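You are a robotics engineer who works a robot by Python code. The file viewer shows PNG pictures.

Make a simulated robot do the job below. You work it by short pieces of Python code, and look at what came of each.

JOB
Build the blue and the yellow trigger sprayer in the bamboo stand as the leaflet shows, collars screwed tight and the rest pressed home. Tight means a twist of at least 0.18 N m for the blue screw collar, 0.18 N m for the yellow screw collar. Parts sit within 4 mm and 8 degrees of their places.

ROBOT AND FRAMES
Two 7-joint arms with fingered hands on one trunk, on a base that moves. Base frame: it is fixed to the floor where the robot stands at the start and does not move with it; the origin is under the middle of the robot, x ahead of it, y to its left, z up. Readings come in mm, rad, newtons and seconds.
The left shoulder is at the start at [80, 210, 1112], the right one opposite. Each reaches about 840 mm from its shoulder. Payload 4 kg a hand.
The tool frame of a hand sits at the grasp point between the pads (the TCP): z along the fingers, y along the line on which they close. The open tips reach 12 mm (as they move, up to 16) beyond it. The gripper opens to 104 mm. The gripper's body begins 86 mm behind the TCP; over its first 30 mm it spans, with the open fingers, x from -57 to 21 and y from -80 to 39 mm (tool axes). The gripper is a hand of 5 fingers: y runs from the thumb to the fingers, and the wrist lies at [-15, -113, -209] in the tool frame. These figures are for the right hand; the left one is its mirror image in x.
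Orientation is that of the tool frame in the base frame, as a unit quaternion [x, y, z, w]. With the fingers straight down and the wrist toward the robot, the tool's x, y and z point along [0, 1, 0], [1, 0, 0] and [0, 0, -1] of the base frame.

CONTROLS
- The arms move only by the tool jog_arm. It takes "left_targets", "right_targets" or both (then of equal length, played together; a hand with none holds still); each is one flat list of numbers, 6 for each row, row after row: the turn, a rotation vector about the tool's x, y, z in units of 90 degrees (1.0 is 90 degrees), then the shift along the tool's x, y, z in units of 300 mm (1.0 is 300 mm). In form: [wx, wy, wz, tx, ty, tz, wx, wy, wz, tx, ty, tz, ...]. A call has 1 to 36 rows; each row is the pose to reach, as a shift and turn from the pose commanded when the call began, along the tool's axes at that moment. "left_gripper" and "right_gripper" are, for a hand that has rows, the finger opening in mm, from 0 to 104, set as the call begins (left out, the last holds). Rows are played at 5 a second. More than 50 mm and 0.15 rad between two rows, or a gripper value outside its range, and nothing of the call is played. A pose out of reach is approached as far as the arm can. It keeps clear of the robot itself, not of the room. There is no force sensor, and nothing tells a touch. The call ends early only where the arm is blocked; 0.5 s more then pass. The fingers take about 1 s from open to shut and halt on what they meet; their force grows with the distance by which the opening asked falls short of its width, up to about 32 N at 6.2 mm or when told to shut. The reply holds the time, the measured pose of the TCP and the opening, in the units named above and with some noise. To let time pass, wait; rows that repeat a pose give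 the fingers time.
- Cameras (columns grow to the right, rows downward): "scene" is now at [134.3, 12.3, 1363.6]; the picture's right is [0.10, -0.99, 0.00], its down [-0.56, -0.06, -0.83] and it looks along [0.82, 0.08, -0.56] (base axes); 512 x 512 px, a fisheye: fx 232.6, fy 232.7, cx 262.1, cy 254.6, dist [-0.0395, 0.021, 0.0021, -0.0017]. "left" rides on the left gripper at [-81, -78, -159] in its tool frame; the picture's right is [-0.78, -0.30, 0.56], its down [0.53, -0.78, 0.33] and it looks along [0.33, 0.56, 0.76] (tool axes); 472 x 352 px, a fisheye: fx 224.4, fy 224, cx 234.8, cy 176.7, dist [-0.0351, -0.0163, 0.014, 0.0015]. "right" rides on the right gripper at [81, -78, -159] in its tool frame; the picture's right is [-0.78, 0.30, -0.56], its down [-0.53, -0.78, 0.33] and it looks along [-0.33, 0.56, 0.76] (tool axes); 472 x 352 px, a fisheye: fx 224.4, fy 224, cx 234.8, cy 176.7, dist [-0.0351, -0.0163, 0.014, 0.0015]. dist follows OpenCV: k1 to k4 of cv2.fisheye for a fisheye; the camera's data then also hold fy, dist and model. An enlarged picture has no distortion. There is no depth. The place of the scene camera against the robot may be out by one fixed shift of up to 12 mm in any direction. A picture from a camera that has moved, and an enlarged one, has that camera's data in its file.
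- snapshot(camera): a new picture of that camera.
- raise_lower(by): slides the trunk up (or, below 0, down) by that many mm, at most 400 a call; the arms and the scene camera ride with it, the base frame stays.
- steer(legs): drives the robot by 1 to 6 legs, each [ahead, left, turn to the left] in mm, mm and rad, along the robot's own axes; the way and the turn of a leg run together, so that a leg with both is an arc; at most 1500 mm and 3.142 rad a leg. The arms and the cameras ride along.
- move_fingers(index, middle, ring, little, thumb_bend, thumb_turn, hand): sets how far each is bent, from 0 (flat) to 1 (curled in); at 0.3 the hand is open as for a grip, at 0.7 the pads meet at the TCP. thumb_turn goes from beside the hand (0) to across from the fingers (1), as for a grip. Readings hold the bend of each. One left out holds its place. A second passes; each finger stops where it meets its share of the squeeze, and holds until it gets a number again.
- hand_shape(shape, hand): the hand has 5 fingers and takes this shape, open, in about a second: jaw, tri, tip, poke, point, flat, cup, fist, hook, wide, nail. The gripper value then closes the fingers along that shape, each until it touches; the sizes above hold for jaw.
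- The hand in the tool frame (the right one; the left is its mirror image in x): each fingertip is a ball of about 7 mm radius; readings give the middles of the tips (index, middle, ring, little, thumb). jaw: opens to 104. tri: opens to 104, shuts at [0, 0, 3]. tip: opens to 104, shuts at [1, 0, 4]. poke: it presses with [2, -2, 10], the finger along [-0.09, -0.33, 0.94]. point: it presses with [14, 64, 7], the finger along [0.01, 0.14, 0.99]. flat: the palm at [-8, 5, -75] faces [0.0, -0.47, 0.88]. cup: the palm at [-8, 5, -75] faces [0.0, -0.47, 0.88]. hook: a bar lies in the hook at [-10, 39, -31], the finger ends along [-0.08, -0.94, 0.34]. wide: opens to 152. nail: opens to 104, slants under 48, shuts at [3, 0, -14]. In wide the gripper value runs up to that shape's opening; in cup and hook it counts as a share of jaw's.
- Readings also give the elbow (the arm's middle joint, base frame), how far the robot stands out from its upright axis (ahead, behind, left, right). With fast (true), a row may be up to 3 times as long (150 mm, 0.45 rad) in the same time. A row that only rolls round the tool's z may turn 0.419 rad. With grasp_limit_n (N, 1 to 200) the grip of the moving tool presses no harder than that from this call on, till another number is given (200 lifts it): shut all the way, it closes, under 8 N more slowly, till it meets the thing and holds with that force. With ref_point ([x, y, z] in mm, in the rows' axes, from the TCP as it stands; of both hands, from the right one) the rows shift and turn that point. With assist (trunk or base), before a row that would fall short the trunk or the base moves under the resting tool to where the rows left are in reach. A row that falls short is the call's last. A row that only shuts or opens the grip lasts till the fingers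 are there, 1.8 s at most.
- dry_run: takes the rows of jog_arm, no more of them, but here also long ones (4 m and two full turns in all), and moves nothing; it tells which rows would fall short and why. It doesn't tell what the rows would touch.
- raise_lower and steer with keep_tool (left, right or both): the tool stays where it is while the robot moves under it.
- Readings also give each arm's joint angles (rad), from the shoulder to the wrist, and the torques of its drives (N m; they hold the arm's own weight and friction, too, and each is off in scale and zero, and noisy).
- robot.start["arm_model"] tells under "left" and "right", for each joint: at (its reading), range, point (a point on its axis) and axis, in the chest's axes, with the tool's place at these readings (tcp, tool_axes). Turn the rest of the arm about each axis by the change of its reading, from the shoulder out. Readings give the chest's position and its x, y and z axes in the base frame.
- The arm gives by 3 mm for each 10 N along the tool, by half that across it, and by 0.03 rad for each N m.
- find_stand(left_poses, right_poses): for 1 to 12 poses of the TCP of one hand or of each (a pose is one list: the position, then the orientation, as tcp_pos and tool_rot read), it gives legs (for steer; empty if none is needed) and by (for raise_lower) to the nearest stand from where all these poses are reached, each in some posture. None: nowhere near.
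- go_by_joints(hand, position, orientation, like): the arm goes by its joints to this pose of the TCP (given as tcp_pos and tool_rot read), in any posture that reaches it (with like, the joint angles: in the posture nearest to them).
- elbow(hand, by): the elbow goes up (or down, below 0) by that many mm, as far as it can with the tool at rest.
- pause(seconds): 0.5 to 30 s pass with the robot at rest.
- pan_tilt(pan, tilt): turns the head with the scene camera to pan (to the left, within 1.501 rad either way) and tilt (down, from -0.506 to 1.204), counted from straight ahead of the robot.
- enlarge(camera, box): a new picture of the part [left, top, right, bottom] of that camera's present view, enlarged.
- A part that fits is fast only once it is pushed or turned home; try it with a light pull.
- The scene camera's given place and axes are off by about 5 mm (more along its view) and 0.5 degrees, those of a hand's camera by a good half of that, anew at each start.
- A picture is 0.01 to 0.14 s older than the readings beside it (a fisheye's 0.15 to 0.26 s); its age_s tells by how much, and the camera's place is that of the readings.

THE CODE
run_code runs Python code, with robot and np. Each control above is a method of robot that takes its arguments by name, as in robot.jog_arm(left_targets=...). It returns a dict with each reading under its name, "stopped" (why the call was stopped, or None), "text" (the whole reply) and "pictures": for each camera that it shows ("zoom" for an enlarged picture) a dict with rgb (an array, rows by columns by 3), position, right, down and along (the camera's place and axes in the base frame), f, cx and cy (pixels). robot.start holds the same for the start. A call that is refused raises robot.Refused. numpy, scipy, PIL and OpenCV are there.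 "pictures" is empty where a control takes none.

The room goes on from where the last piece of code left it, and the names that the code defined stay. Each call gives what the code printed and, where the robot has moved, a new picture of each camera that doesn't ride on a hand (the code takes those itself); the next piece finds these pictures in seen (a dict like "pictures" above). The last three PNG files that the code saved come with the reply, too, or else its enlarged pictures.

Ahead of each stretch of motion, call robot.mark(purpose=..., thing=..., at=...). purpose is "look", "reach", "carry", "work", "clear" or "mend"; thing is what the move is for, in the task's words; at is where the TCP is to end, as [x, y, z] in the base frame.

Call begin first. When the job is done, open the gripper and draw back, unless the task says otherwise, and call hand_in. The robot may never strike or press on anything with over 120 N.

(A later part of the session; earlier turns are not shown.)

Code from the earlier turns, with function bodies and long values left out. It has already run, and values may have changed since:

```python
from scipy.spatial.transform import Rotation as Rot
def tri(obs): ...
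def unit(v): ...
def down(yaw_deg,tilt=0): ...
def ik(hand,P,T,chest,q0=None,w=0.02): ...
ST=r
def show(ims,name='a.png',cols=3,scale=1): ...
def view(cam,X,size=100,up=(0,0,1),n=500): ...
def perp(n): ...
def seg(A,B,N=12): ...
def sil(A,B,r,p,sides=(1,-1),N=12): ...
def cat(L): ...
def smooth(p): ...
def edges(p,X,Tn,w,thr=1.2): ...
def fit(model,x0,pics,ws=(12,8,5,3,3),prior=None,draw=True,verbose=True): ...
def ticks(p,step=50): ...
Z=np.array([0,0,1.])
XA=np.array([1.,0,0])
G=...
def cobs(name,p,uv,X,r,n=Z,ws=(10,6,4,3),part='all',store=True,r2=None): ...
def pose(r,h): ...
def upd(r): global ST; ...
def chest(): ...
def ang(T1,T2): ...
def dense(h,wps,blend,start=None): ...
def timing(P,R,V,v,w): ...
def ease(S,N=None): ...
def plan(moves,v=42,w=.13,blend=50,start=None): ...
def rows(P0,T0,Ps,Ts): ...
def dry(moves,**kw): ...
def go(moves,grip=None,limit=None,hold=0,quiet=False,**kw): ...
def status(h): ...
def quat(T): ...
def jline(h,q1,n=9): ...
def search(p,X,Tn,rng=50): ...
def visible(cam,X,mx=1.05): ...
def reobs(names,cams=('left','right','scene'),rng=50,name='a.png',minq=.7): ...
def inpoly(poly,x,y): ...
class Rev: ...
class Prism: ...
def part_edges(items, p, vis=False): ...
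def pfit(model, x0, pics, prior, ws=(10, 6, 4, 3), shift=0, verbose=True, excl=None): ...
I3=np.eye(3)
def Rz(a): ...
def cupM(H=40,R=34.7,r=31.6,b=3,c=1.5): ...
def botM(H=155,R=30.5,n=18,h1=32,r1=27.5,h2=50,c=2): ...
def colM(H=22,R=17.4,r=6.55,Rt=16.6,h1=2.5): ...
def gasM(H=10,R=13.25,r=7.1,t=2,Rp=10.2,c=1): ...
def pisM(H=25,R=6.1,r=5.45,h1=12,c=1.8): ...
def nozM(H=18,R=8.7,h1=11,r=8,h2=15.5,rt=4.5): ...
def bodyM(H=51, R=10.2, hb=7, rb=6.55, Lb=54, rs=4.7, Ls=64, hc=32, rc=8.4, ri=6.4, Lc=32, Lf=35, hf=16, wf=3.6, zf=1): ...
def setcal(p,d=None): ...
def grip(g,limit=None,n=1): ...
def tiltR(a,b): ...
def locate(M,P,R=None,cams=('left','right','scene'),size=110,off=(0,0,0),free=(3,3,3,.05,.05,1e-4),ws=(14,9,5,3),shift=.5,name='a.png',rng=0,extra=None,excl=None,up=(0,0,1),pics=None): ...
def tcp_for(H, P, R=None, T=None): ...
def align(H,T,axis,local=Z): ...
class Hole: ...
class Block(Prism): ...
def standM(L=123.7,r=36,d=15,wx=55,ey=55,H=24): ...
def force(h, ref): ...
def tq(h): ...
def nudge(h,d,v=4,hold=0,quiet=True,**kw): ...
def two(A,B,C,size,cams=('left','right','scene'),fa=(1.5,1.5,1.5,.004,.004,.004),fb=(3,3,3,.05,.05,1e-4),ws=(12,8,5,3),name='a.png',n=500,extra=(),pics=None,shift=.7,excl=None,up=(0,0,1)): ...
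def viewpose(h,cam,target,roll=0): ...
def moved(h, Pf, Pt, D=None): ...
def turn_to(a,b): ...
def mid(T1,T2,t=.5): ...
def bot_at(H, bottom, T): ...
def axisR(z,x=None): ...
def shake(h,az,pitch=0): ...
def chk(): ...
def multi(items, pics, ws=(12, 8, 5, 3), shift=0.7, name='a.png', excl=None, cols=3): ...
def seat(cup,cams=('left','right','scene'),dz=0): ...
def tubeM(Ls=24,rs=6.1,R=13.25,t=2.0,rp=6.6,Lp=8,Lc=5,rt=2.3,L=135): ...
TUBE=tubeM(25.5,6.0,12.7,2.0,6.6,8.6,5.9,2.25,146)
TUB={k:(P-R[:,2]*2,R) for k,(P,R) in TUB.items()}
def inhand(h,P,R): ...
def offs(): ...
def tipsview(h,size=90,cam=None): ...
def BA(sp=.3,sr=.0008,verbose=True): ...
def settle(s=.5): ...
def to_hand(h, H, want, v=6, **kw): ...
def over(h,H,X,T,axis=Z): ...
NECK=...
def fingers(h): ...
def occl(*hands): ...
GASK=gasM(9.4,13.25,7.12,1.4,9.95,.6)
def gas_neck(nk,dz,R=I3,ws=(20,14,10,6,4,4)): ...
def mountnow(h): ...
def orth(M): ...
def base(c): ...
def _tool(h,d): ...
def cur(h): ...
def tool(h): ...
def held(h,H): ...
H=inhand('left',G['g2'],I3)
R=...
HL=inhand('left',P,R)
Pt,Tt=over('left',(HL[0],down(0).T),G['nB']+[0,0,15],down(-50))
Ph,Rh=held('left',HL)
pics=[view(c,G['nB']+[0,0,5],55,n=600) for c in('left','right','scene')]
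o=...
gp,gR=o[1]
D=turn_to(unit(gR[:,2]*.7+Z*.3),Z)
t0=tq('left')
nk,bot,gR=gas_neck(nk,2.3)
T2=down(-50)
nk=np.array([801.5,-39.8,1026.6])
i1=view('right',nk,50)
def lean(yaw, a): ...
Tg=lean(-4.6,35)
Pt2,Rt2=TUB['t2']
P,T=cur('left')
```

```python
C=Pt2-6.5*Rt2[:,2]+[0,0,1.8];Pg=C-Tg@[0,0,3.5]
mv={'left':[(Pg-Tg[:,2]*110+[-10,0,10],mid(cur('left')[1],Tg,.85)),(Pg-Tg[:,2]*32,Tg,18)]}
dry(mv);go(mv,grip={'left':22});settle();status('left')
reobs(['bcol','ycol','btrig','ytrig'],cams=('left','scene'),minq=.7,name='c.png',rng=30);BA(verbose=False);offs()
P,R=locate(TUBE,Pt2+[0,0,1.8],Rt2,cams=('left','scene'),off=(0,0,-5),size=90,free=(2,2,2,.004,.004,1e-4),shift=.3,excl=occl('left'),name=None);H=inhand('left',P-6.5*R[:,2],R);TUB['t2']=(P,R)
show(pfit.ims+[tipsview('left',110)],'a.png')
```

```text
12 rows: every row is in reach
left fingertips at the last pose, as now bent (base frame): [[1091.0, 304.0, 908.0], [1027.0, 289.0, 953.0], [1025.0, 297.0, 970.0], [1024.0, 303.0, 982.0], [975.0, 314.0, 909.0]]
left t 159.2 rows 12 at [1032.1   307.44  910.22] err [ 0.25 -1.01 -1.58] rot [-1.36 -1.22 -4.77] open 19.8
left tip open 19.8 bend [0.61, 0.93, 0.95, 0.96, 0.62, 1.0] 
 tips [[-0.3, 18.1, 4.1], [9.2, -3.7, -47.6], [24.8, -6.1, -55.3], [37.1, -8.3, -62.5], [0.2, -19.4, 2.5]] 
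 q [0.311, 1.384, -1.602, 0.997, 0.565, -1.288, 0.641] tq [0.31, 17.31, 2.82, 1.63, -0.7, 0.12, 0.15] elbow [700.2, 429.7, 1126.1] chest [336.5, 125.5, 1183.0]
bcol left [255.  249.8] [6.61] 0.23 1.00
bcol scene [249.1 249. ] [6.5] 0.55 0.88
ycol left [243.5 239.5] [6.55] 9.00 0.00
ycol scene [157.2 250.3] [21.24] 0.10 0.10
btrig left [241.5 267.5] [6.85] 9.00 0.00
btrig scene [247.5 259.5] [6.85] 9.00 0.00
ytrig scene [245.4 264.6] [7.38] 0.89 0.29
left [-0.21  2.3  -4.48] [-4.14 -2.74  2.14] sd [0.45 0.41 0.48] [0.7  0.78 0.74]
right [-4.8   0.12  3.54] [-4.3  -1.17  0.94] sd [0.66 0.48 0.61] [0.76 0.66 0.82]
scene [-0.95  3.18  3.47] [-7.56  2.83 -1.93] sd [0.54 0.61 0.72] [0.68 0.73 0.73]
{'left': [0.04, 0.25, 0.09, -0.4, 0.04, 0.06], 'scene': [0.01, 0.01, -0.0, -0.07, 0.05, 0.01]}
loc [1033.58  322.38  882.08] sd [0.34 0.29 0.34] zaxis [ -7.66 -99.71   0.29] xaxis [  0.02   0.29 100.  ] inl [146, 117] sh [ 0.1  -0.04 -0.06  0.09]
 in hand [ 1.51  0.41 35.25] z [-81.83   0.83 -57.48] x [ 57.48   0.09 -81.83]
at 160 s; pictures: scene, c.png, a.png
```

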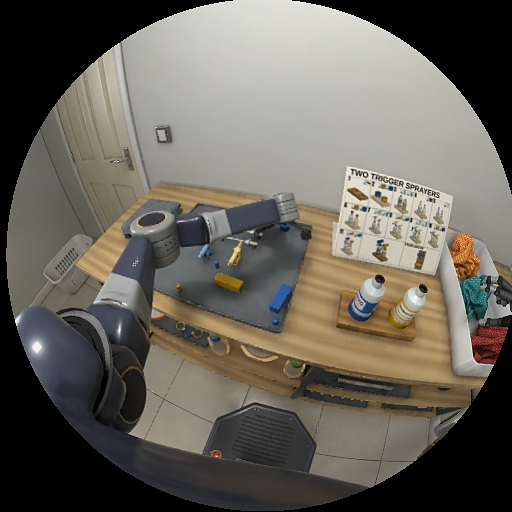

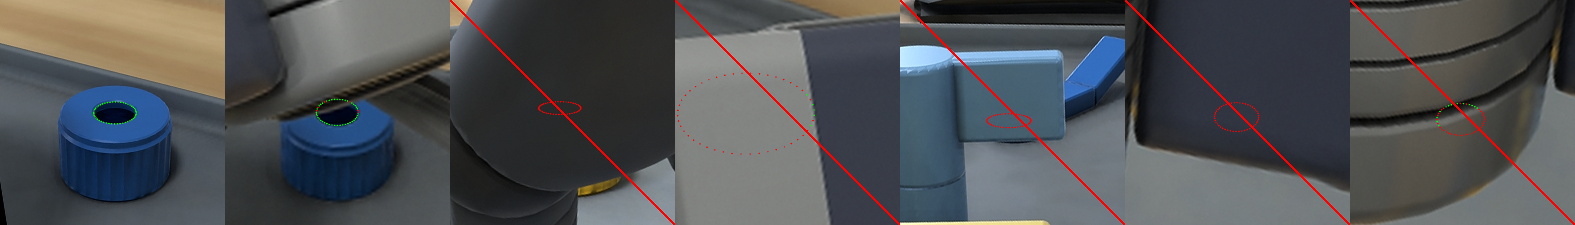

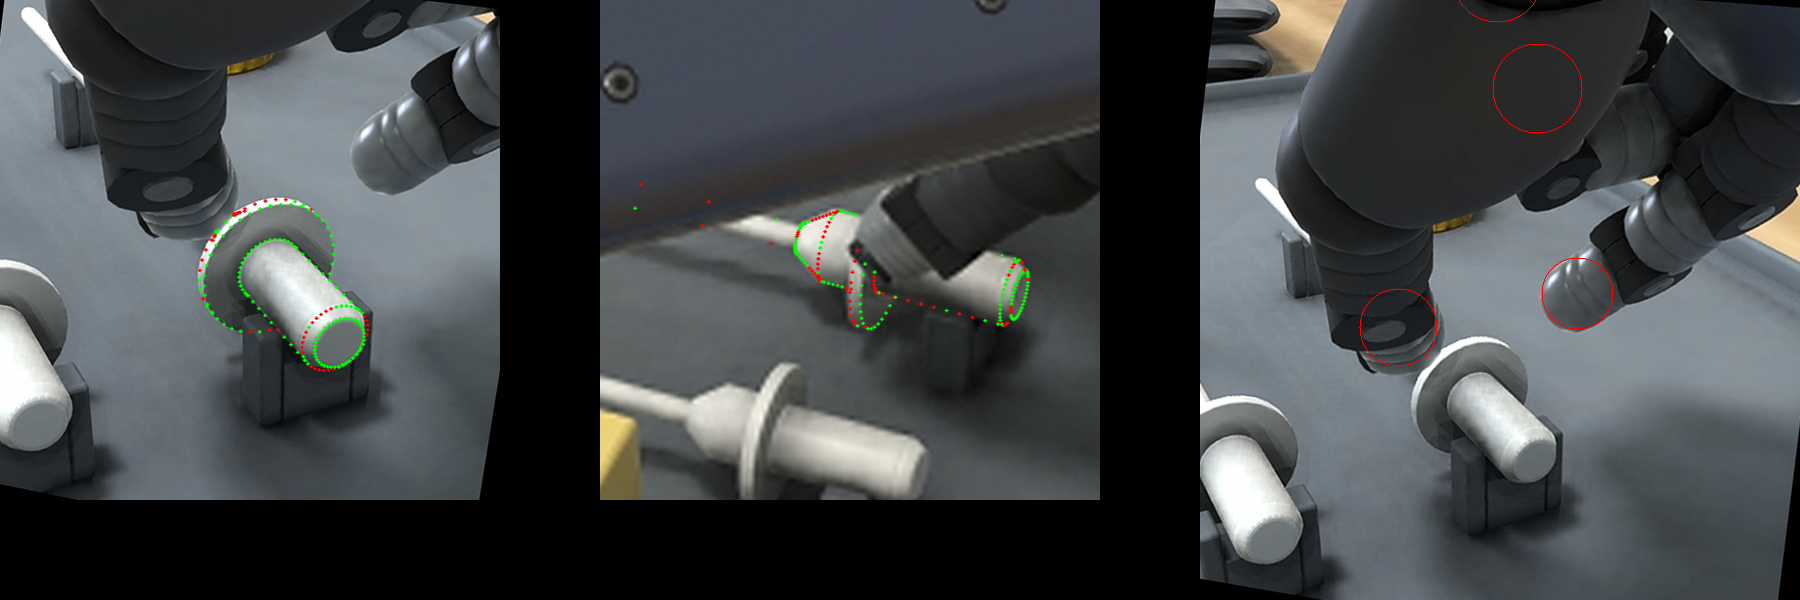

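```python
def reach_to(h,X,want,via=None,v=6,**kw):
    p,T=tool(h);P,_=cur(h);d=np.array(X)-(p+T@np.array(want,float))
    return go({h:([(P+d+np.array(via,float),T,v*1.5)] if via is not None else [])+[(P+d,T,v)]},blend=6,**kw)
Pt2,Rt2=TUB['t2']
reach_to('left',Pt2-6.2*Rt2[:,2],[0,-.5,3.4],via=[0,0,15],v=4)
grip({'left':1},limit=7);settle();status('left')
P,R=locate(TUBE,Pt2,Rt2,cams=('left','scene'),off=(0,0,-5),size=80,free=(2,2,2,.03,.03,1e-4),shift=.3,excl=occl('left'),name=None);HL=inhand('left',P,R);print(HL[0]-6.2*HL[1][:,2])
show(pfit.ims+[view('right',P,80)],'a.png')
```

```text
left t 161.8 rows 9 at [1034.07  327.09  885.23] err [-0.51  0.77  0.32] rot [1.2  1.27 0.57] open 19.8
left t 162.7 open 9.0 tips [[-0.9, 10.4, 3.6], [9.0, -3.9, -49.1], [24.7, -7.0, -56.6], [36.3, -7.5, -62.8], [0.1, -12.4, 3.0]] at [1035.8, 327.8, 886.1]
left tip open 6.1 bend [0.67, 0.97, 0.99, 1.0, 0.67, 1.0] 
 tips [[-0.9, 10.4, 3.6], [9.5, -2.5, -53.1], [25.3, -7.8, -61.3], [36.1, -7.1, -66.8], [0.4, -12.1, 2.5]] 
 q [0.344, 1.347, -1.641, 0.977, 0.546, -1.222, 0.653] tq [0.6, 17.3, 2.71, 1.29, -0.69, 0.11, 0.11] elbow [697.6, 435.4, 1117.4] chest [336.5, 125.6, 1182.9]
loc [1034.79  321.14  881.45] sd [0.37 0.33 0.35] zaxis [ -9.94 -99.5   -0.27] xaxis [ -0.03  -0.27 100.  ] inl [117, 22] sh [ 0.17 -0.08 -0.1   0.14]
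 in hand [-7.09  1.26 -0.21] z [-82.11  -1.54 -57.05] x [ 57.06  -0.04 -82.12]
[-2.    1.36  3.32]
at 163 s; pictures: scene, a.png
```

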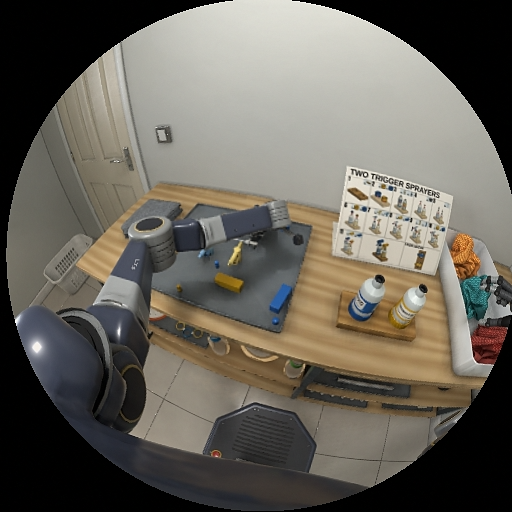

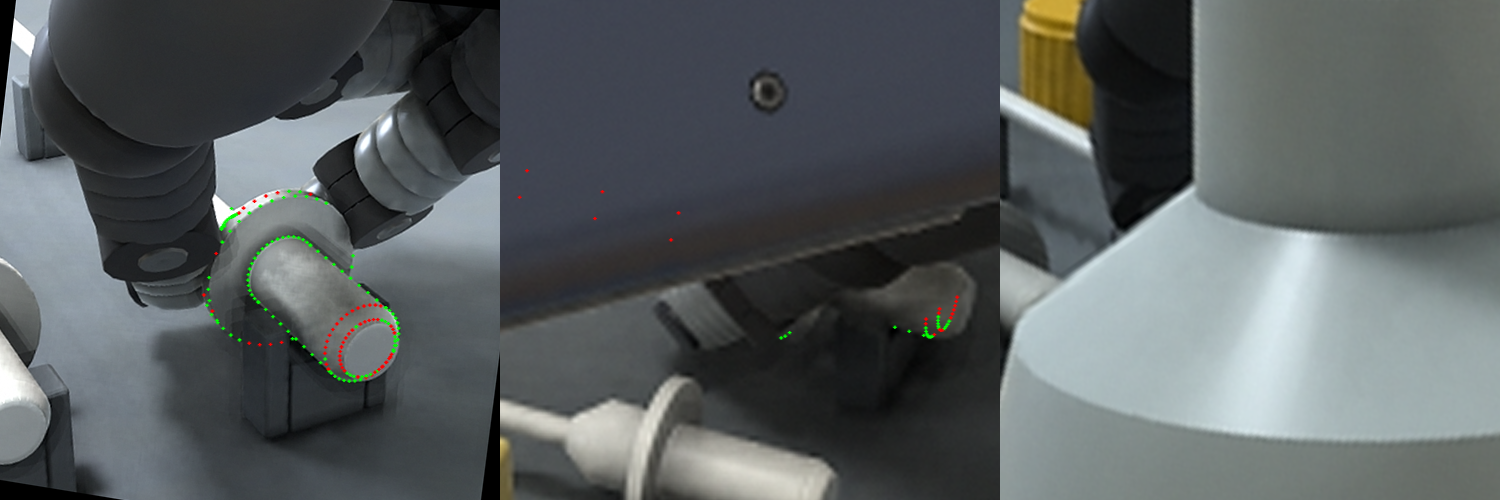

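```python
robot.mark(purpose='carry',thing='dip tube for the yellow bottle',at=(G['nY']+[0,0,15]).tolist())
P,T=cur('left');go({'left':[(P+[0,0,22],T,7)]});settle();print(ST['left_fingertips'])
P,R=held('left',HL)
pics=[view('left',P,70,n=600),view('left',P-R[:,2]*100,140,n=600),view('right',P-R[:,2]*50,200,n=600),view('scene',P-R[:,2]*50,200,n=600)]
o=multi([(TUBE,P,R,(2,2,2,.05,.05,1e-4))],pics,ws=(20,14,9,5,3),shift=.3,excl=occl('left'),cols=2);HL=inhand('left',*o[0])
```

```text
left t 164.6 rows 5 at [1033.53  328.33  906.62] err [-0.5   1.17 -0.72] rot [-1.01 -1.49 -0.5 ] open 6.6
[[-0.9, 10.4, 3.6], [8.7, -1.6, -57.0], [25.0, -5.5, -64.6], [36.0, -6.1, -68.2], [0.4, -12.1, 2.5]]
0 [1032.36  318.67  904.22] z [-11.76 -99.26  -3.08] x [-0.49 -3.05 99.95] rel [0. 0. 0.] sd [0.22 0.23 0.2 ]
inl [152, 114, 32, 67] sh [-0.16 -0.24 -0.13 -0.31  0.04  0.44  0.38  0.03]
 in hand [-9.17 -0.36 -3.64] z [-83.71  -3.33 -54.6 ] x [ 54.63  -0.11 -83.76]
at 165 s; pictures: scene, a.png
```

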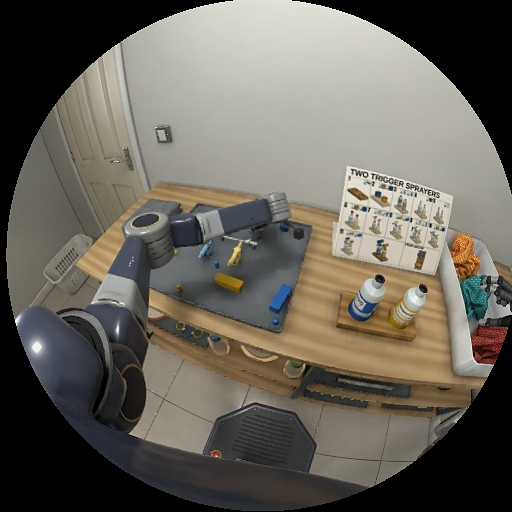

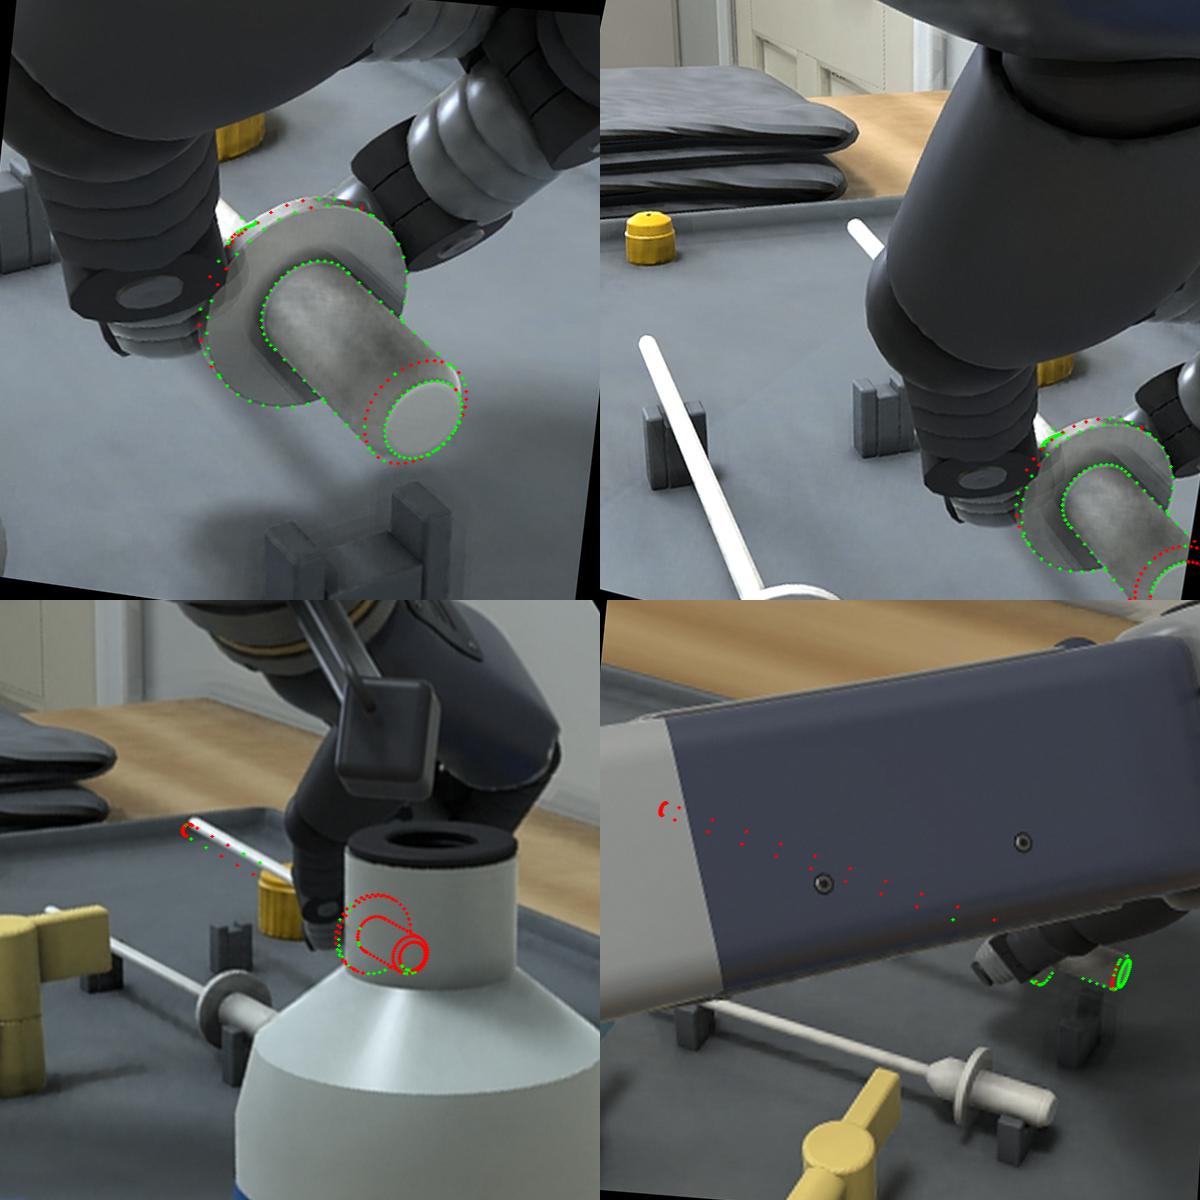

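```python
def tube_in_hand(name='a.png'):
    P,R=held('left',HL);pics=[view('left',P,70,n=600),view('left',P-R[:,2]*100,140,n=600)]
    o=multi([(TUBE,P,R,(2,2,2,.05,.05,1e-4))],pics[:1],ws=(20,14,9,5,3),shift=0,excl=occl('left'),name=None);H=inhand('left',*o[0])
    tp=np.array(ST['left_fingertips']);c=(tp[0]+tp[4])/2;d=H[1].T@(c-H[0]);print('pinch in tube frame',d,tp[[0,4]].tolist());show(pfit.ims+pics[1:],name);return H
HL=tube_in_hand('b.png');settle(1.0);HL=tube_in_hand()
```

```text
0 [1032.5   319.16  904.29] z [-11.75 -99.24  -3.61] x [-0.55 -3.57 99.93] rel [0. 0. 0.] sd [0.21 0.32 0.19]
inl [154] sh []
 in hand [-8.71 -0.26 -3.41] z [-84.    -3.32 -54.16] x [ 54.19  -0.13 -84.04]
pinch in tube frame [ -0.85   0.94 -10.59] [[-0.9, 10.4, 3.6], [0.4, -12.1, 2.5]]
0 [1032.45  319.13  904.05] z [-11.71 -99.25  -3.64] x [-0.53 -3.6  99.93] rel [0. 0. 0.] sd [0.21 0.32 0.19]
inl [150] sh []
 in hand [-8.74 -0.3  -3.42] z [-84.02  -3.28 -54.13] x [ 54.16  -0.13 -84.06]
pinch in tube frame [ -0.84   0.9  -10.62] [[-0.9, 10.4, 3.6], [0.4, -12.1, 2.5]]
at 166 s; pictures: scene, b.png, a.png
```

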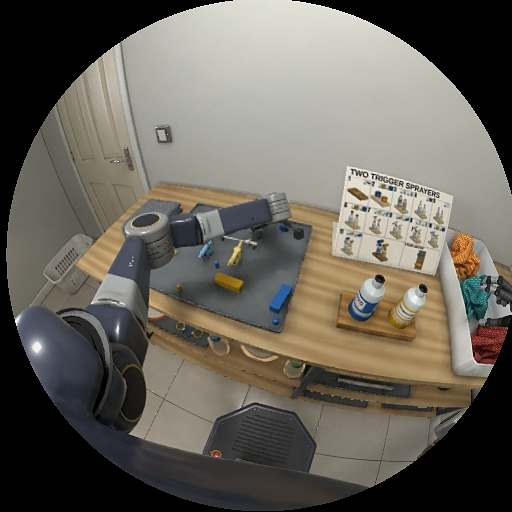

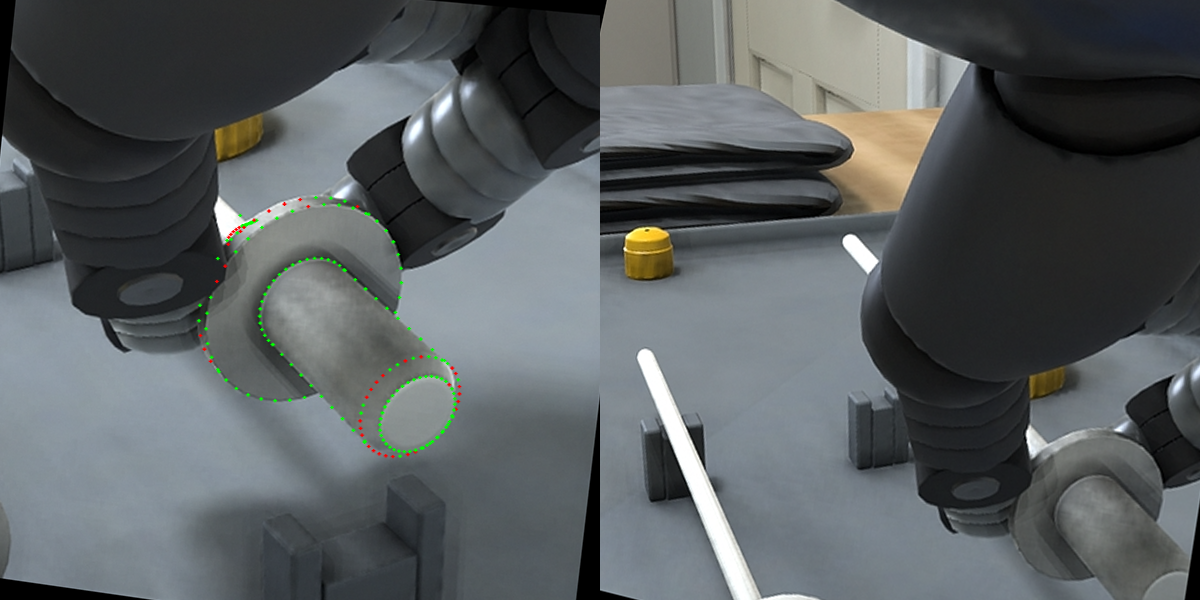

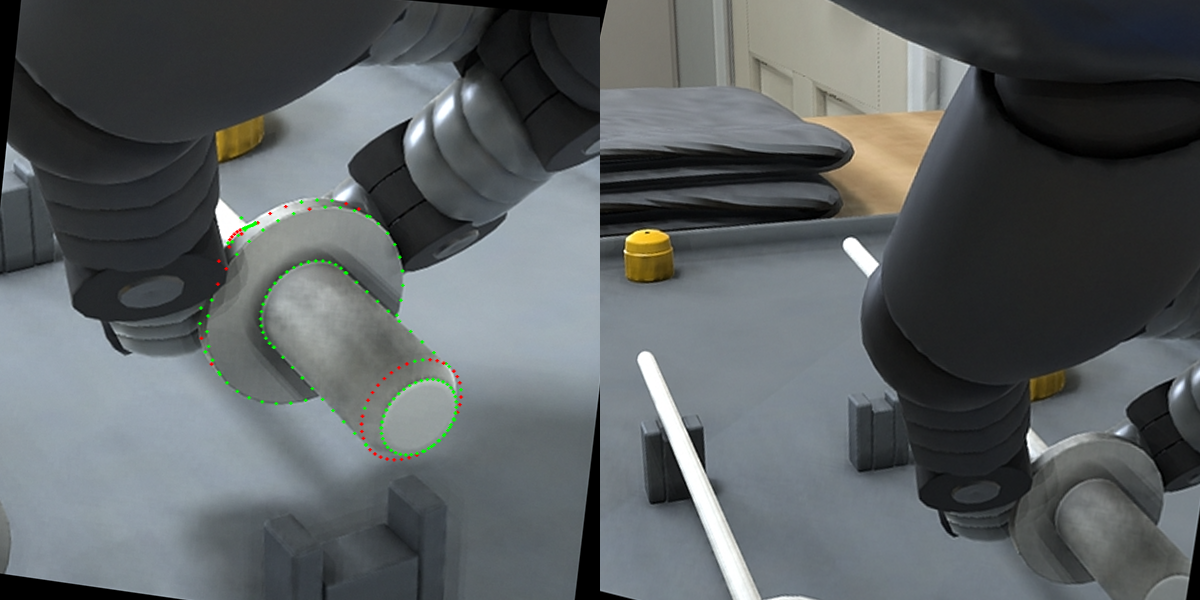

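```python
def preview(h,mv,H,pts,**kw):
    pl=plan(mv,**kw)[h]
    for q in pts: print([(p+t@(H[0]+H[1]@np.array(q,float))).round().astype(int).tolist() for p,t in zip(*pl)][::2])
G['nY']=np.array([796.7,-164.0,1026.6]);G['nB']=np.array([801.5,-39.8,1026.6])
P,T=cur('left');Pt,Tt=over('left',HL,G['nY']+[0,0,1.7+146+9],shake('left',-60,35))
mv={'left':[(P+[-15,-10,70],mid(T,Tt,.08)),([920,180,1130],mid(T,Tt,.55)),([820,-60,1205],Tt),(Pt+[0,0,10],Tt),(Pt,Tt,8)]}
preview('left',mv,HL,[(0,0,-146)]);r=dry(mv);dry({'left':mv['left']+[(Pt-[0,0,135],Tt)]})
q=np.array(ST['left_joint angles'])
for w in mv['left'][:4]+[(Pt-[0,0,135],Tt)]:
    q,e,an,pts=ik('left',w[0],w[1],chest(),q0=q);print(q,round(e,1),pts[3].round(),pts[5].round())
```

```text
[[1044, 461, 925], [1011, 432, 970], [972, 378, 988], [936, 316, 1010], [901, 235, 1028], [871, 135, 1036], [844, 32, 1050], [819, -68, 1063], [800, -150, 1050], [797, -164, 1037]]
19 rows: every row is in reach
left fingertips at the last pose, as now bent (base frame): [[810.0, -163.0, 1173.0], [772.0, -120.0, 1198.0], [762.0, -109.0, 1188.0], [756.0, -100.0, 1181.0], [791.0, -173.0, 1173.0]]
22 rows: every row is in reach
left fingertips at the last pose, as now bent (base frame): [[810.0, -163.0, 1038.0], [772.0, -120.0, 1063.0], [762.0, -109.0, 1053.0], [755.0, -100.0, 1046.0], [791.0, -173.0, 1038.0]]
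[ 0.44  1.49 -1.52  1.16  0.69 -1.35  0.65] 0.0 [ 693.  462. 1159.] [ 895.  240. 1164.]
[ 0.53  1.71 -1.23  1.6   1.02 -1.5   1.41] 0.0 [ 679.  485. 1217.] [ 771.  215. 1313.]
[-0.08  1.66 -1.18  1.66  0.59 -1.68  2.43] 0.0 [ 723.  311. 1203.] [ 633.   44. 1309.]
[-0.42  1.61 -1.23  1.35  0.43 -1.66  2.47] 0.0 [ 699.  211. 1188.] [ 609.  -58. 1288.]
[-0.49  1.05 -1.02  1.41 -0.14 -1.54  2.37] 0.0 [ 651.  215. 1024.] [ 609.  -58. 1143.]
at 166 s; pictures: scene
```

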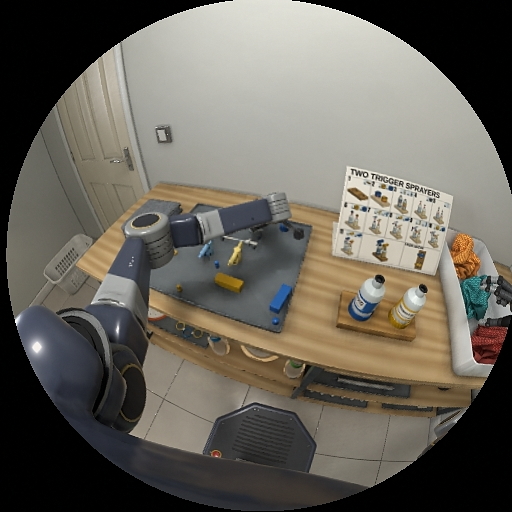

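```python
go(mv,v=40,w=.12);settle();status('left')
SEALED=[Rev([(0,-60),(30.6,-60),(30.6,-43.3),(28,-30.9),(13.5,-18.9),(13.5,0),(13.25,0),(13.25,1.7),(7.12,1.7),(7.12,-8),(0,-8)],nosil=(8,),skip=(1,2,6,9))]
P,R=held('left',HL);nk=G['nY']
pics=[view(c,nk+[0,0,10],80) for c in('left','right','scene')]+[view(c,P-[0,0,10],90) for c in('left','right','scene')]
show([ticks(p) for p in pics],'a.png')
```

```text
left t 170.4 rows 20 at [ 797.99 -164.68 1173.59] err [ 2.21 -2.29 -0.51] rot [-1.46  3.68  1.21] open 0.0
left tip open 0.0 bend [0.71, 1.0, 1.0, 1.0, 0.7, 1.0] 
 tips [[-1.5, 1.7, 2.8], [9.3, -3.3, -58.0], [25.3, -4.6, -65.4], [37.0, -5.9, -69.7], [2.0, -2.6, 2.0]] 
 q [-0.443, 1.555, -1.18, 1.346, 0.361, -1.663, 2.428] tq [0.71, 16.4, 3.39, 1.68, -0.86, 0.35, -0.02] elbow [695.2, 206.6, 1166.2] chest [335.3, 124.7, 1180.5]
at 171 s; pictures: scene, a.png
```

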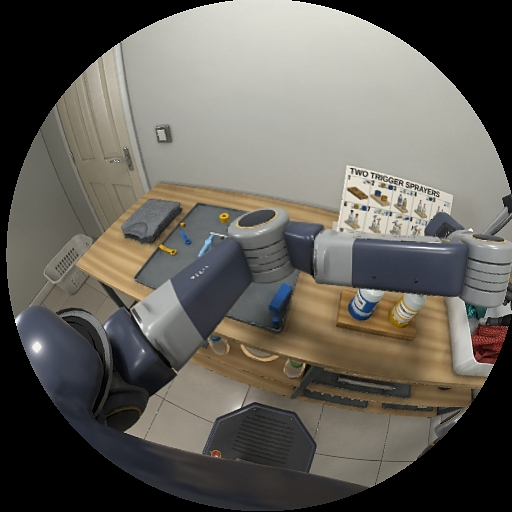

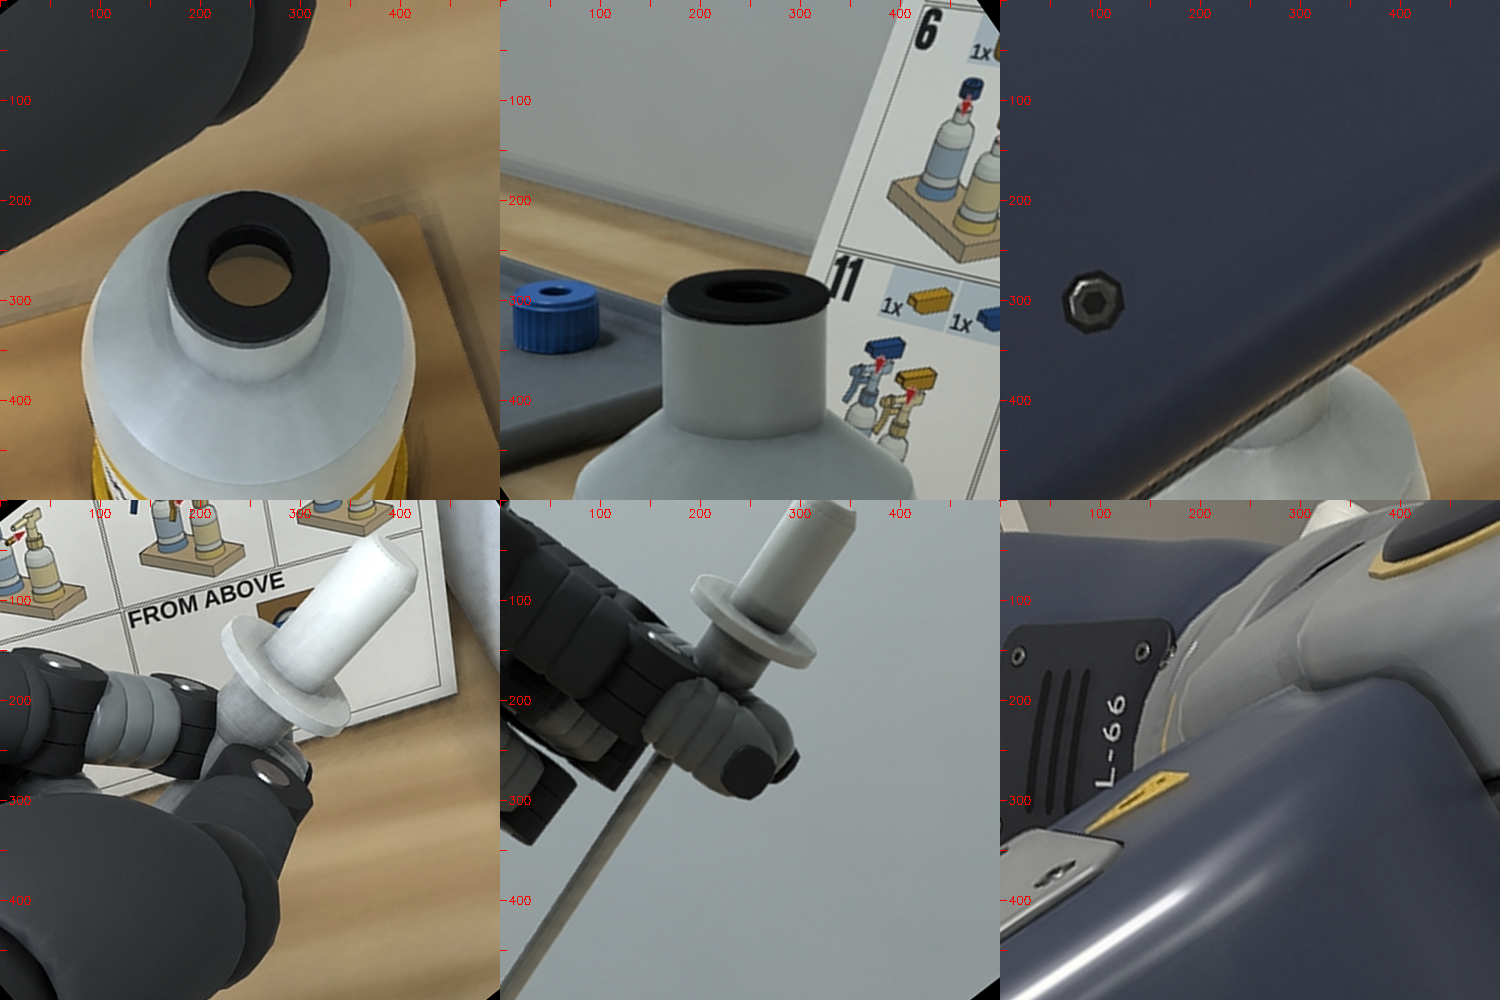

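```python
A,e=tri([(pics[3],(390,57)),(pics[4],(327,3))]);B,e2=tri([(pics[3],(288,172)),(pics[4],(254,119))]);print(A,e,B,e2)
R=axisR(A-B,XA);P=B-R[:,2]*1
pics=[view('left',P,80,n=600),view('right',P,80,n=600),view('right',P-R[:,2]*70,190,n=600),view('left',P-R[:,2]*100,190,n=600)]
o=multi([(TUBE,P,R,(2,2,2,.08,.08,1e-4))],pics[:3],ws=(24,16,10,6,4,3),shift=.5,excl=occl('left'),name=None);HL=inhand('left',*o[0]);show(pfit.ims+pics[3:],'a.png',2)
```

```text
[ 797.41 -188.44 1214.47] [0.6, 0.6] [ 796.43 -171.97 1195.89] [0.4, 0.4]
0 [ 796.87 -170.63 1195.03] z [  3.77 -68.86  72.42] x [99.93  2.5  -2.83] rel [0. 0. 0.] sd [0.32 0.31 0.28]
inl [139, 128, 196] sh [ 0.73 -0.07 -0.09  0.05 -0.28  0.04]
 in hand [-19.4  -5.6  -8.6] z [-93.17 -33.86  13.12] x [-26.25  87.77  40.08]
at 171 s; pictures: a.png
```

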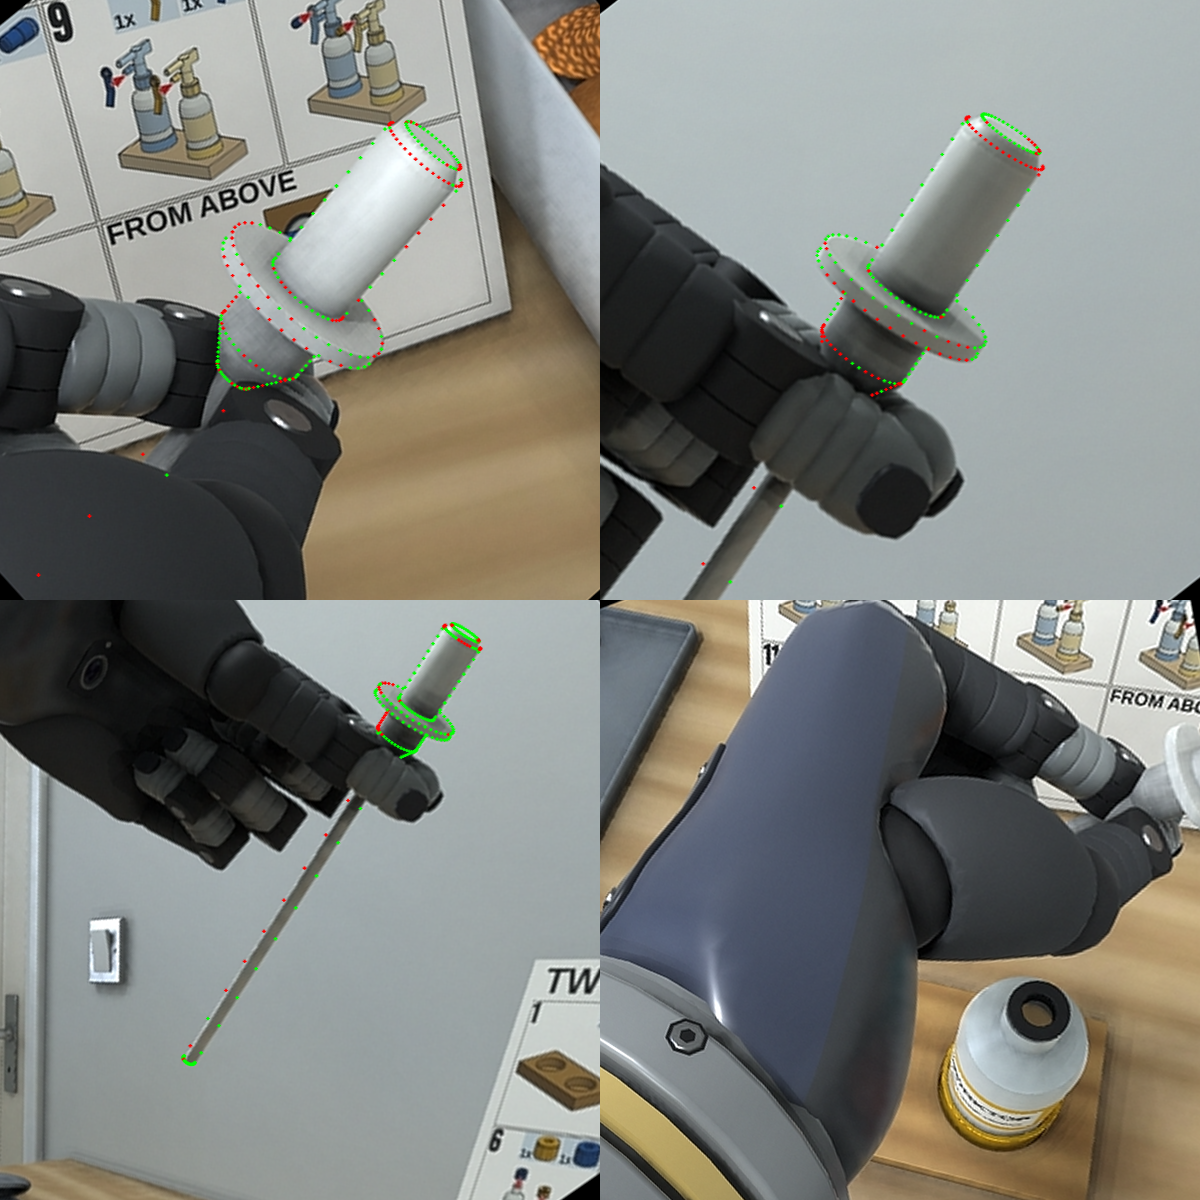

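```python
def hand_spheres(h,shape='tip',g=10):
    # left-hand coordinates; g = y of the fingertips
    S=[(15,-60,-138,42),(15,-85,-172,40),(15,-113,-209,50),(-81,-78,-167,26),(-45,-75,-160,12)]
    for x in(-3,18,40):
        for t in np.linspace(0,1,4): S.append((x,-40+72*t,-118+30*t,17))
    def fing(x,dz=0):
        a=np.radians(np.clip(40-g*.68,0,38));p0=np.array([g,3.5+dz]);p1=p0+16*np.array([np.sin(a),-np.cos(a)]);p2=p1+25*np.array([np.sin(a*.6),-np.cos(a*.6)]);p3=np.array([38,-82])
        return [(x,*p0,7.5),(x,*(p0+p1)/2,7.5),(x,*p1,8.5),(x,*(p1+p2)/2,8),(x,*p2,9),(x,*(p2*2+p3)/3,9.5),(x,*(p2+2*p3)/3,9.5)]
    def curl(x): return [(x,36,-72,10),(x,31,-55,10),(x,25,-38,9),(x,8,-33,9),(x,-3,-45,8),(x,-5,-58,8)]
    if shape=='tip': S+=fing(0)+curl(10)+curl(26)+curl(41)
    elif shape=='tri': S+=fing(-8.7)+fing(8.7)+curl(26)+curl(41)
    else: S+=fing(-6)+fing(11)+fing(28,-4)+fing(43,-20)
    a=np.radians(np.clip(35-g*.75,-12,33));p0=np.array([-g,3]);p1=p0+18*np.array([-np.sin(a),-np.cos(a)]);p3=np.array([-36,-88]);p2=p1+(p3-p1)*.42+[-3,0]
    S+=[(0,*p0,7.8),(0,*(p0+p1)/2,8),(0,*p1,9.5),(0,*(p1+p2)/2,10),(0,*p2,12),(0,*(p2+p3)/2,16),(0,*p3,18)]
    S=np.array(S,float)
    if h=='right': S[:,0]*=-1
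    return S
def world_spheres(h,P,T,shape,g):
    S=hand_spheres(h,shape,g);return np.c_[P+S[:,:3]@T.T,S[:,3]]
def d_rev(S,top,prof):
    # prof: list of (radius, z0, z1) relative to top
    r=np.hypot(S[:,0]-top[0],S[:,1]-top[1]);z=S[:,2]-top[2]
    return np.min([np.hypot(np.maximum(r-R,0),np.maximum(np.maximum(z0-z,z-z1),0))-S[:,3] for R,z0,z1 in prof],0)
PB=[(13.5,-19,2),(21,-26,-19),(28,-32,-26),(31,-120,-32),(35,-140,-118)]
best=[]
for az in range(-90,31,10):
    Tt=align(HL,shake('left',az,0),Z);out=[]
    for drop in(155,70,50,35):
        Pt,_=tcp_for(HL,G['nY']+[0,0,1.7+drop],T=Tt);q,e,an,pts=ik('left',Pt,Tt,chest(),q0=ST['left_joint angles']);S=world_spheres('left',Pt,Tt,'tip',12)
        out.append('%d: e%.0f q6 %.2f q7 %.2f B%.0f Y%.0f el%s'%(drop,e,q[5],q[6],d_rev(S,G['nB'],PB).min(),d_rev(S,G['nY'],PB).min(),pts[3].round().astype(int)[2]))
    print(az,out)
```

```text
-90 ['155: e0 q6 -0.81 q7 2.18 B70 Y74 el958', '70: e0 q6 -0.58 q7 2.19 B14 Y-2 el925', '50: e0 q6 -0.53 q7 2.17 B2 Y-8 el919', '35: e0 q6 -0.48 q7 2.11 B-2 Y-9 el913']
-80 ['155: e0 q6 -0.91 q7 2.35 B69 Y74 el951', '70: e0 q6 -0.68 q7 2.44 B15 Y-2 el919', '50: e0 q6 -0.62 q7 2.46 B6 Y-8 el913', '35: e0 q6 -0.57 q7 2.46 B4 Y-9 el909']
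-70 ['155: e0 q6 -1.02 q7 2.54 B70 Y74 el954', '70: e0 q6 -0.71 q7 2.51 B17 Y-2 el918', '50: e0 q6 -0.68 q7 2.59 B9 Y-8 el913', '35: e0 q6 -0.66 q7 2.66 B4 Y-9 el910']
-60 ['155: e0 q6 -1.08 q7 2.62 B74 Y74 el957', '70: e0 q6 -0.79 q7 2.72 B23 Y-2 el930', '50: e0 q6 -0.69 q7 2.74 B16 Y-8 el931', '35: e0 q6 -0.64 q7 2.78 B10 Y-9 el930']
-50 ['155: e0 q6 -1.11 q7 2.72 B80 Y74 el971', '70: e0 q6 -0.91 q7 2.92 B32 Y-2 el947', '50: e0 q6 -0.90 q7 2.98 B25 Y-8 el941', '35: e1 q6 -0.79 q7 3.00 B19 Y-9 el948']
-40 ['155: e0 q6 -1.21 q7 2.88 B88 Y74 el994', '70: e4 q6 -1.06 q7 3.00 B43 Y-2 el968', '50: e6 q6 -1.03 q7 3.00 B36 Y-8 el963', '35: e7 q6 -1.01 q7 3.00 B31 Y-9 el959']
-30 ['155: e2 q6 -1.35 q7 3.00 B96 Y74 el1020', '70: e11 q6 -1.25 q7 3.00 B54 Y-2 el983', '50: e13 q6 -1.23 q7 3.00 B48 Y-8 el977', '35: e15 q6 -1.20 q7 3.00 B43 Y-9 el973']
-20 ['155: e11 q6 -1.50 q7 3.00 B106 Y74 el1039', '70: e20 q6 -1.42 q7 3.00 B66 Y-2 el999', '50: e22 q6 -1.39 q7 3.00 B59 Y-8 el992', '35: e24 q6 -1.37 q7 3.00 B55 Y-9 el987']
-10 ['155: e22 q6 -1.64 q7 3.00 B115 Y74 el1057', '70: e31 q6 -1.56 q7 3.00 B75 Y-2 el1014', '50: e33 q6 -1.54 q7 3.00 B69 Y-8 el1006', '35: e35 q6 -1.52 q7 3.00 B65 Y-9 el1001']
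0 ['155: e34 q6 -1.75 q7 3.00 B122 Y74 el1071', '70: e43 q6 -1.69 q7 3.00 B83 Y-2 el1028', '50: e45 q6 -1.67 q7 3.00 B77 Y-8 el1019', '35: e47 q6 -1.65 q7 3.00 B71 Y-9 el1013']
10 ['155: e48 q6 -1.86 q7 3.00 B128 Y74 el1082', '70: e56 q6 -1.80 q7 3.00 B89 Y-2 el1039', '50: e58 q6 -1.78 q7 3.00 B82 Y-8 el1030', '35: e60 q6 -1.77 q7 3.00 B76 Y-9 el1024']
20 ['155: e63 q6 -1.95 q7 3.00 B132 Y74 el1091', '70: e70 q6 -1.91 q7 3.00 B92 Y-2 el1048', '50: e73 q6 -1.89 q7 3.00 B86 Y-8 el1040', '35: e74 q6 -1.88 q7 3.00 B78 Y-9 el1033']
30 ['155: e75 q6 -2.01 q7 3.00 B135 Y74 el1096', '70: e86 q6 -2.01 q7 3.00 B96 Y-2 el1056', '50: e88 q6 -1.99 q7 3.00 B87 Y-8 el1047', '35: e90 q6 -1.98 q7 3.00 B80 Y-9 el1041']
at 171 s; pictures: none, as the robot has not moved
```

```python
def hh(Pl,Tl,sl,gl,Pr,Tr,sr,gr):
    A=world_spheres('left',Pl,Tl,sl,gl);B=world_spheres('right',Pr,Tr,sr,gr)
    return (np.linalg.norm(A[:,None,:3]-B[None,:,:3],axis=2)-A[:,None,3]-B[None,:,3]).min()
Ptu,Rtu=held('left',HL);ax=Rtu[:,2];Tg=turn_to(Z,ax)@down(45);Pg=Ptu+ax*14-Tg@[0,2,3.5]
print(Pg,hh(*cur('left'),'tip',3,Pg,Tg,'tri',20))
mv={'right':[(Pg+ax*110+[-10,-10,-20],mid(cur('right')[1],Tg,.8)),(Pg+ax*35,Tg,18)]}
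print([round(hh(*cur('left'),'tip',3,p,t,'tri',50)) for p,t in zip(*plan(mv)['right'])]);dry(mv)
q=np.array(ST['right_joint angles'])
for w in [mv['right'][1],(G['nY']+[0,0,175],down(45)),(G['nY']+[0,0,18],down(45)),(G['nB']+[0,0,175],down(45)),(G['nB']+[0,0,18],down(45))]:
    q,e,an,pts=ik('right',w[0],w[1],chest(),q0=q);print(q,round(e,1),pts[3].round(),pts[5].round())
```

```text
[ 796.1  -183.72 1206.78] 15.464286177095719
[103, 85, 82, 94, 109, 101, 85, 68, 60]
9 rows: every row is in reach
right fingertips at the last pose, as now bent (base frame): [[828.0, -172.0, 1257.0], [840.0, -181.0, 1248.0], [811.0, -261.0, 1255.0], [818.0, -272.0, 1254.0], [757.0, -234.0, 1204.0]]
[ 1.11  1.46 -0.74  1.11  2.25 -1.65 -0.34] 0.0 [ 508. -367. 1132.] [ 734. -419. 1324.]
[ 1.09  1.8  -0.95  1.41  1.96 -1.6  -0.31] 0.0 [ 510. -366. 1234.] [ 727. -255. 1411.]
[ 1.21  1.49 -1.22  1.68  1.76 -1.33 -0.38] 0.0 [ 475. -380. 1147.] [ 727. -255. 1254.]
[ 0.81  1.8  -0.92  1.53  1.8  -1.57  0.04] 0.0 [ 583. -324. 1235.] [ 732. -131. 1411.]
[ 0.93  1.49 -1.22  1.81  1.55 -1.28  0.03] 0.0 [ 553. -348. 1149.] [ 732. -131. 1254.]
at 171 s; pictures: scene
```

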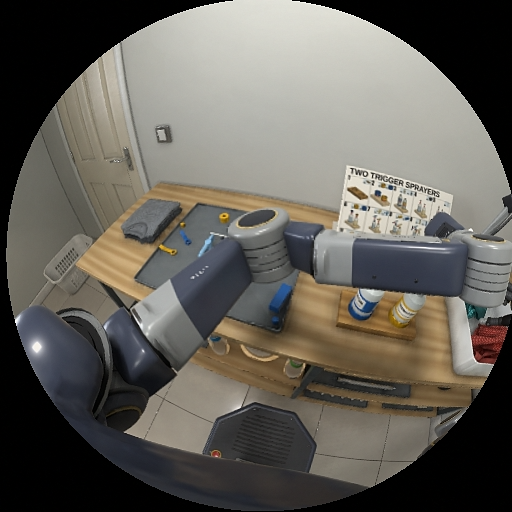

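```python
robot.mark(purpose='mend',thing='dip tube for the yellow bottle',at=Pg.tolist())
go(mv,grip={'right':24},v=36);settle();status('right')
P,R=held('left',HL)
pics=[view(c,P+R[:,2]*8,80,n=600) for c in('left','right')]
o=multi([(TUBE,P,R,(2,2,2,.05,.05,1e-4))],pics,ws=(24,16,10,6,4,3),shift=.7,excl=occl('left','right'),name=None);HL=inhand('left',*o[0]);H=inhand('right',o[0][0]+14*o[0][1][:,2],o[0][1]);show(pfit.ims+[tipsview('right',100,'left')],'a.png')
```

```text
right t 173.2 rows 10 at [ 796.15 -209.05 1231.53] err [-1.27 -1.22 -0.6 ] rot [-0.44  0.78  0.6 ] open 21.9
right tri open 21.9 bend [0.6, 0.61, 0.95, 0.96, 0.62, 1.0] 
 tips [[9.6, 18.5, 4.3], [-9.7, 18.8, 3.9], [-24.8, -6.8, -55.3], [-36.4, -8.4, -60.6], [0.4, -19.9, 3.3]] 
 q [0.972, 1.356, -0.422, 1.127, 1.979, -1.808, -0.241] tq [-0.79, 14.77, 3.2, 2.96, 0.97, 0.92, 0.17] elbow [547.5, -338.3, 1100.5] chest [335.5, 124.6, 1180.5]
0 [ 797.12 -171.36 1195.04] z [  4.63 -68.04  73.14] x [99.89  3.09 -3.44] rel [0. 0. 0.] sd [0.43 0.47 0.4 ]
inl [161, 115] sh [ 0.21  0.32  0.29 -0.27]
 in hand [-19.8   -5.85  -7.99] z [-93.66 -32.74  12.46] x [-25.46  88.05  39.98]
 in hand [-0.38  4.12 38.71] z [  0.2    1.39 -99.99] x [-69.76  71.65   0.85]
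at 174 s; pictures: scene, a.png
```

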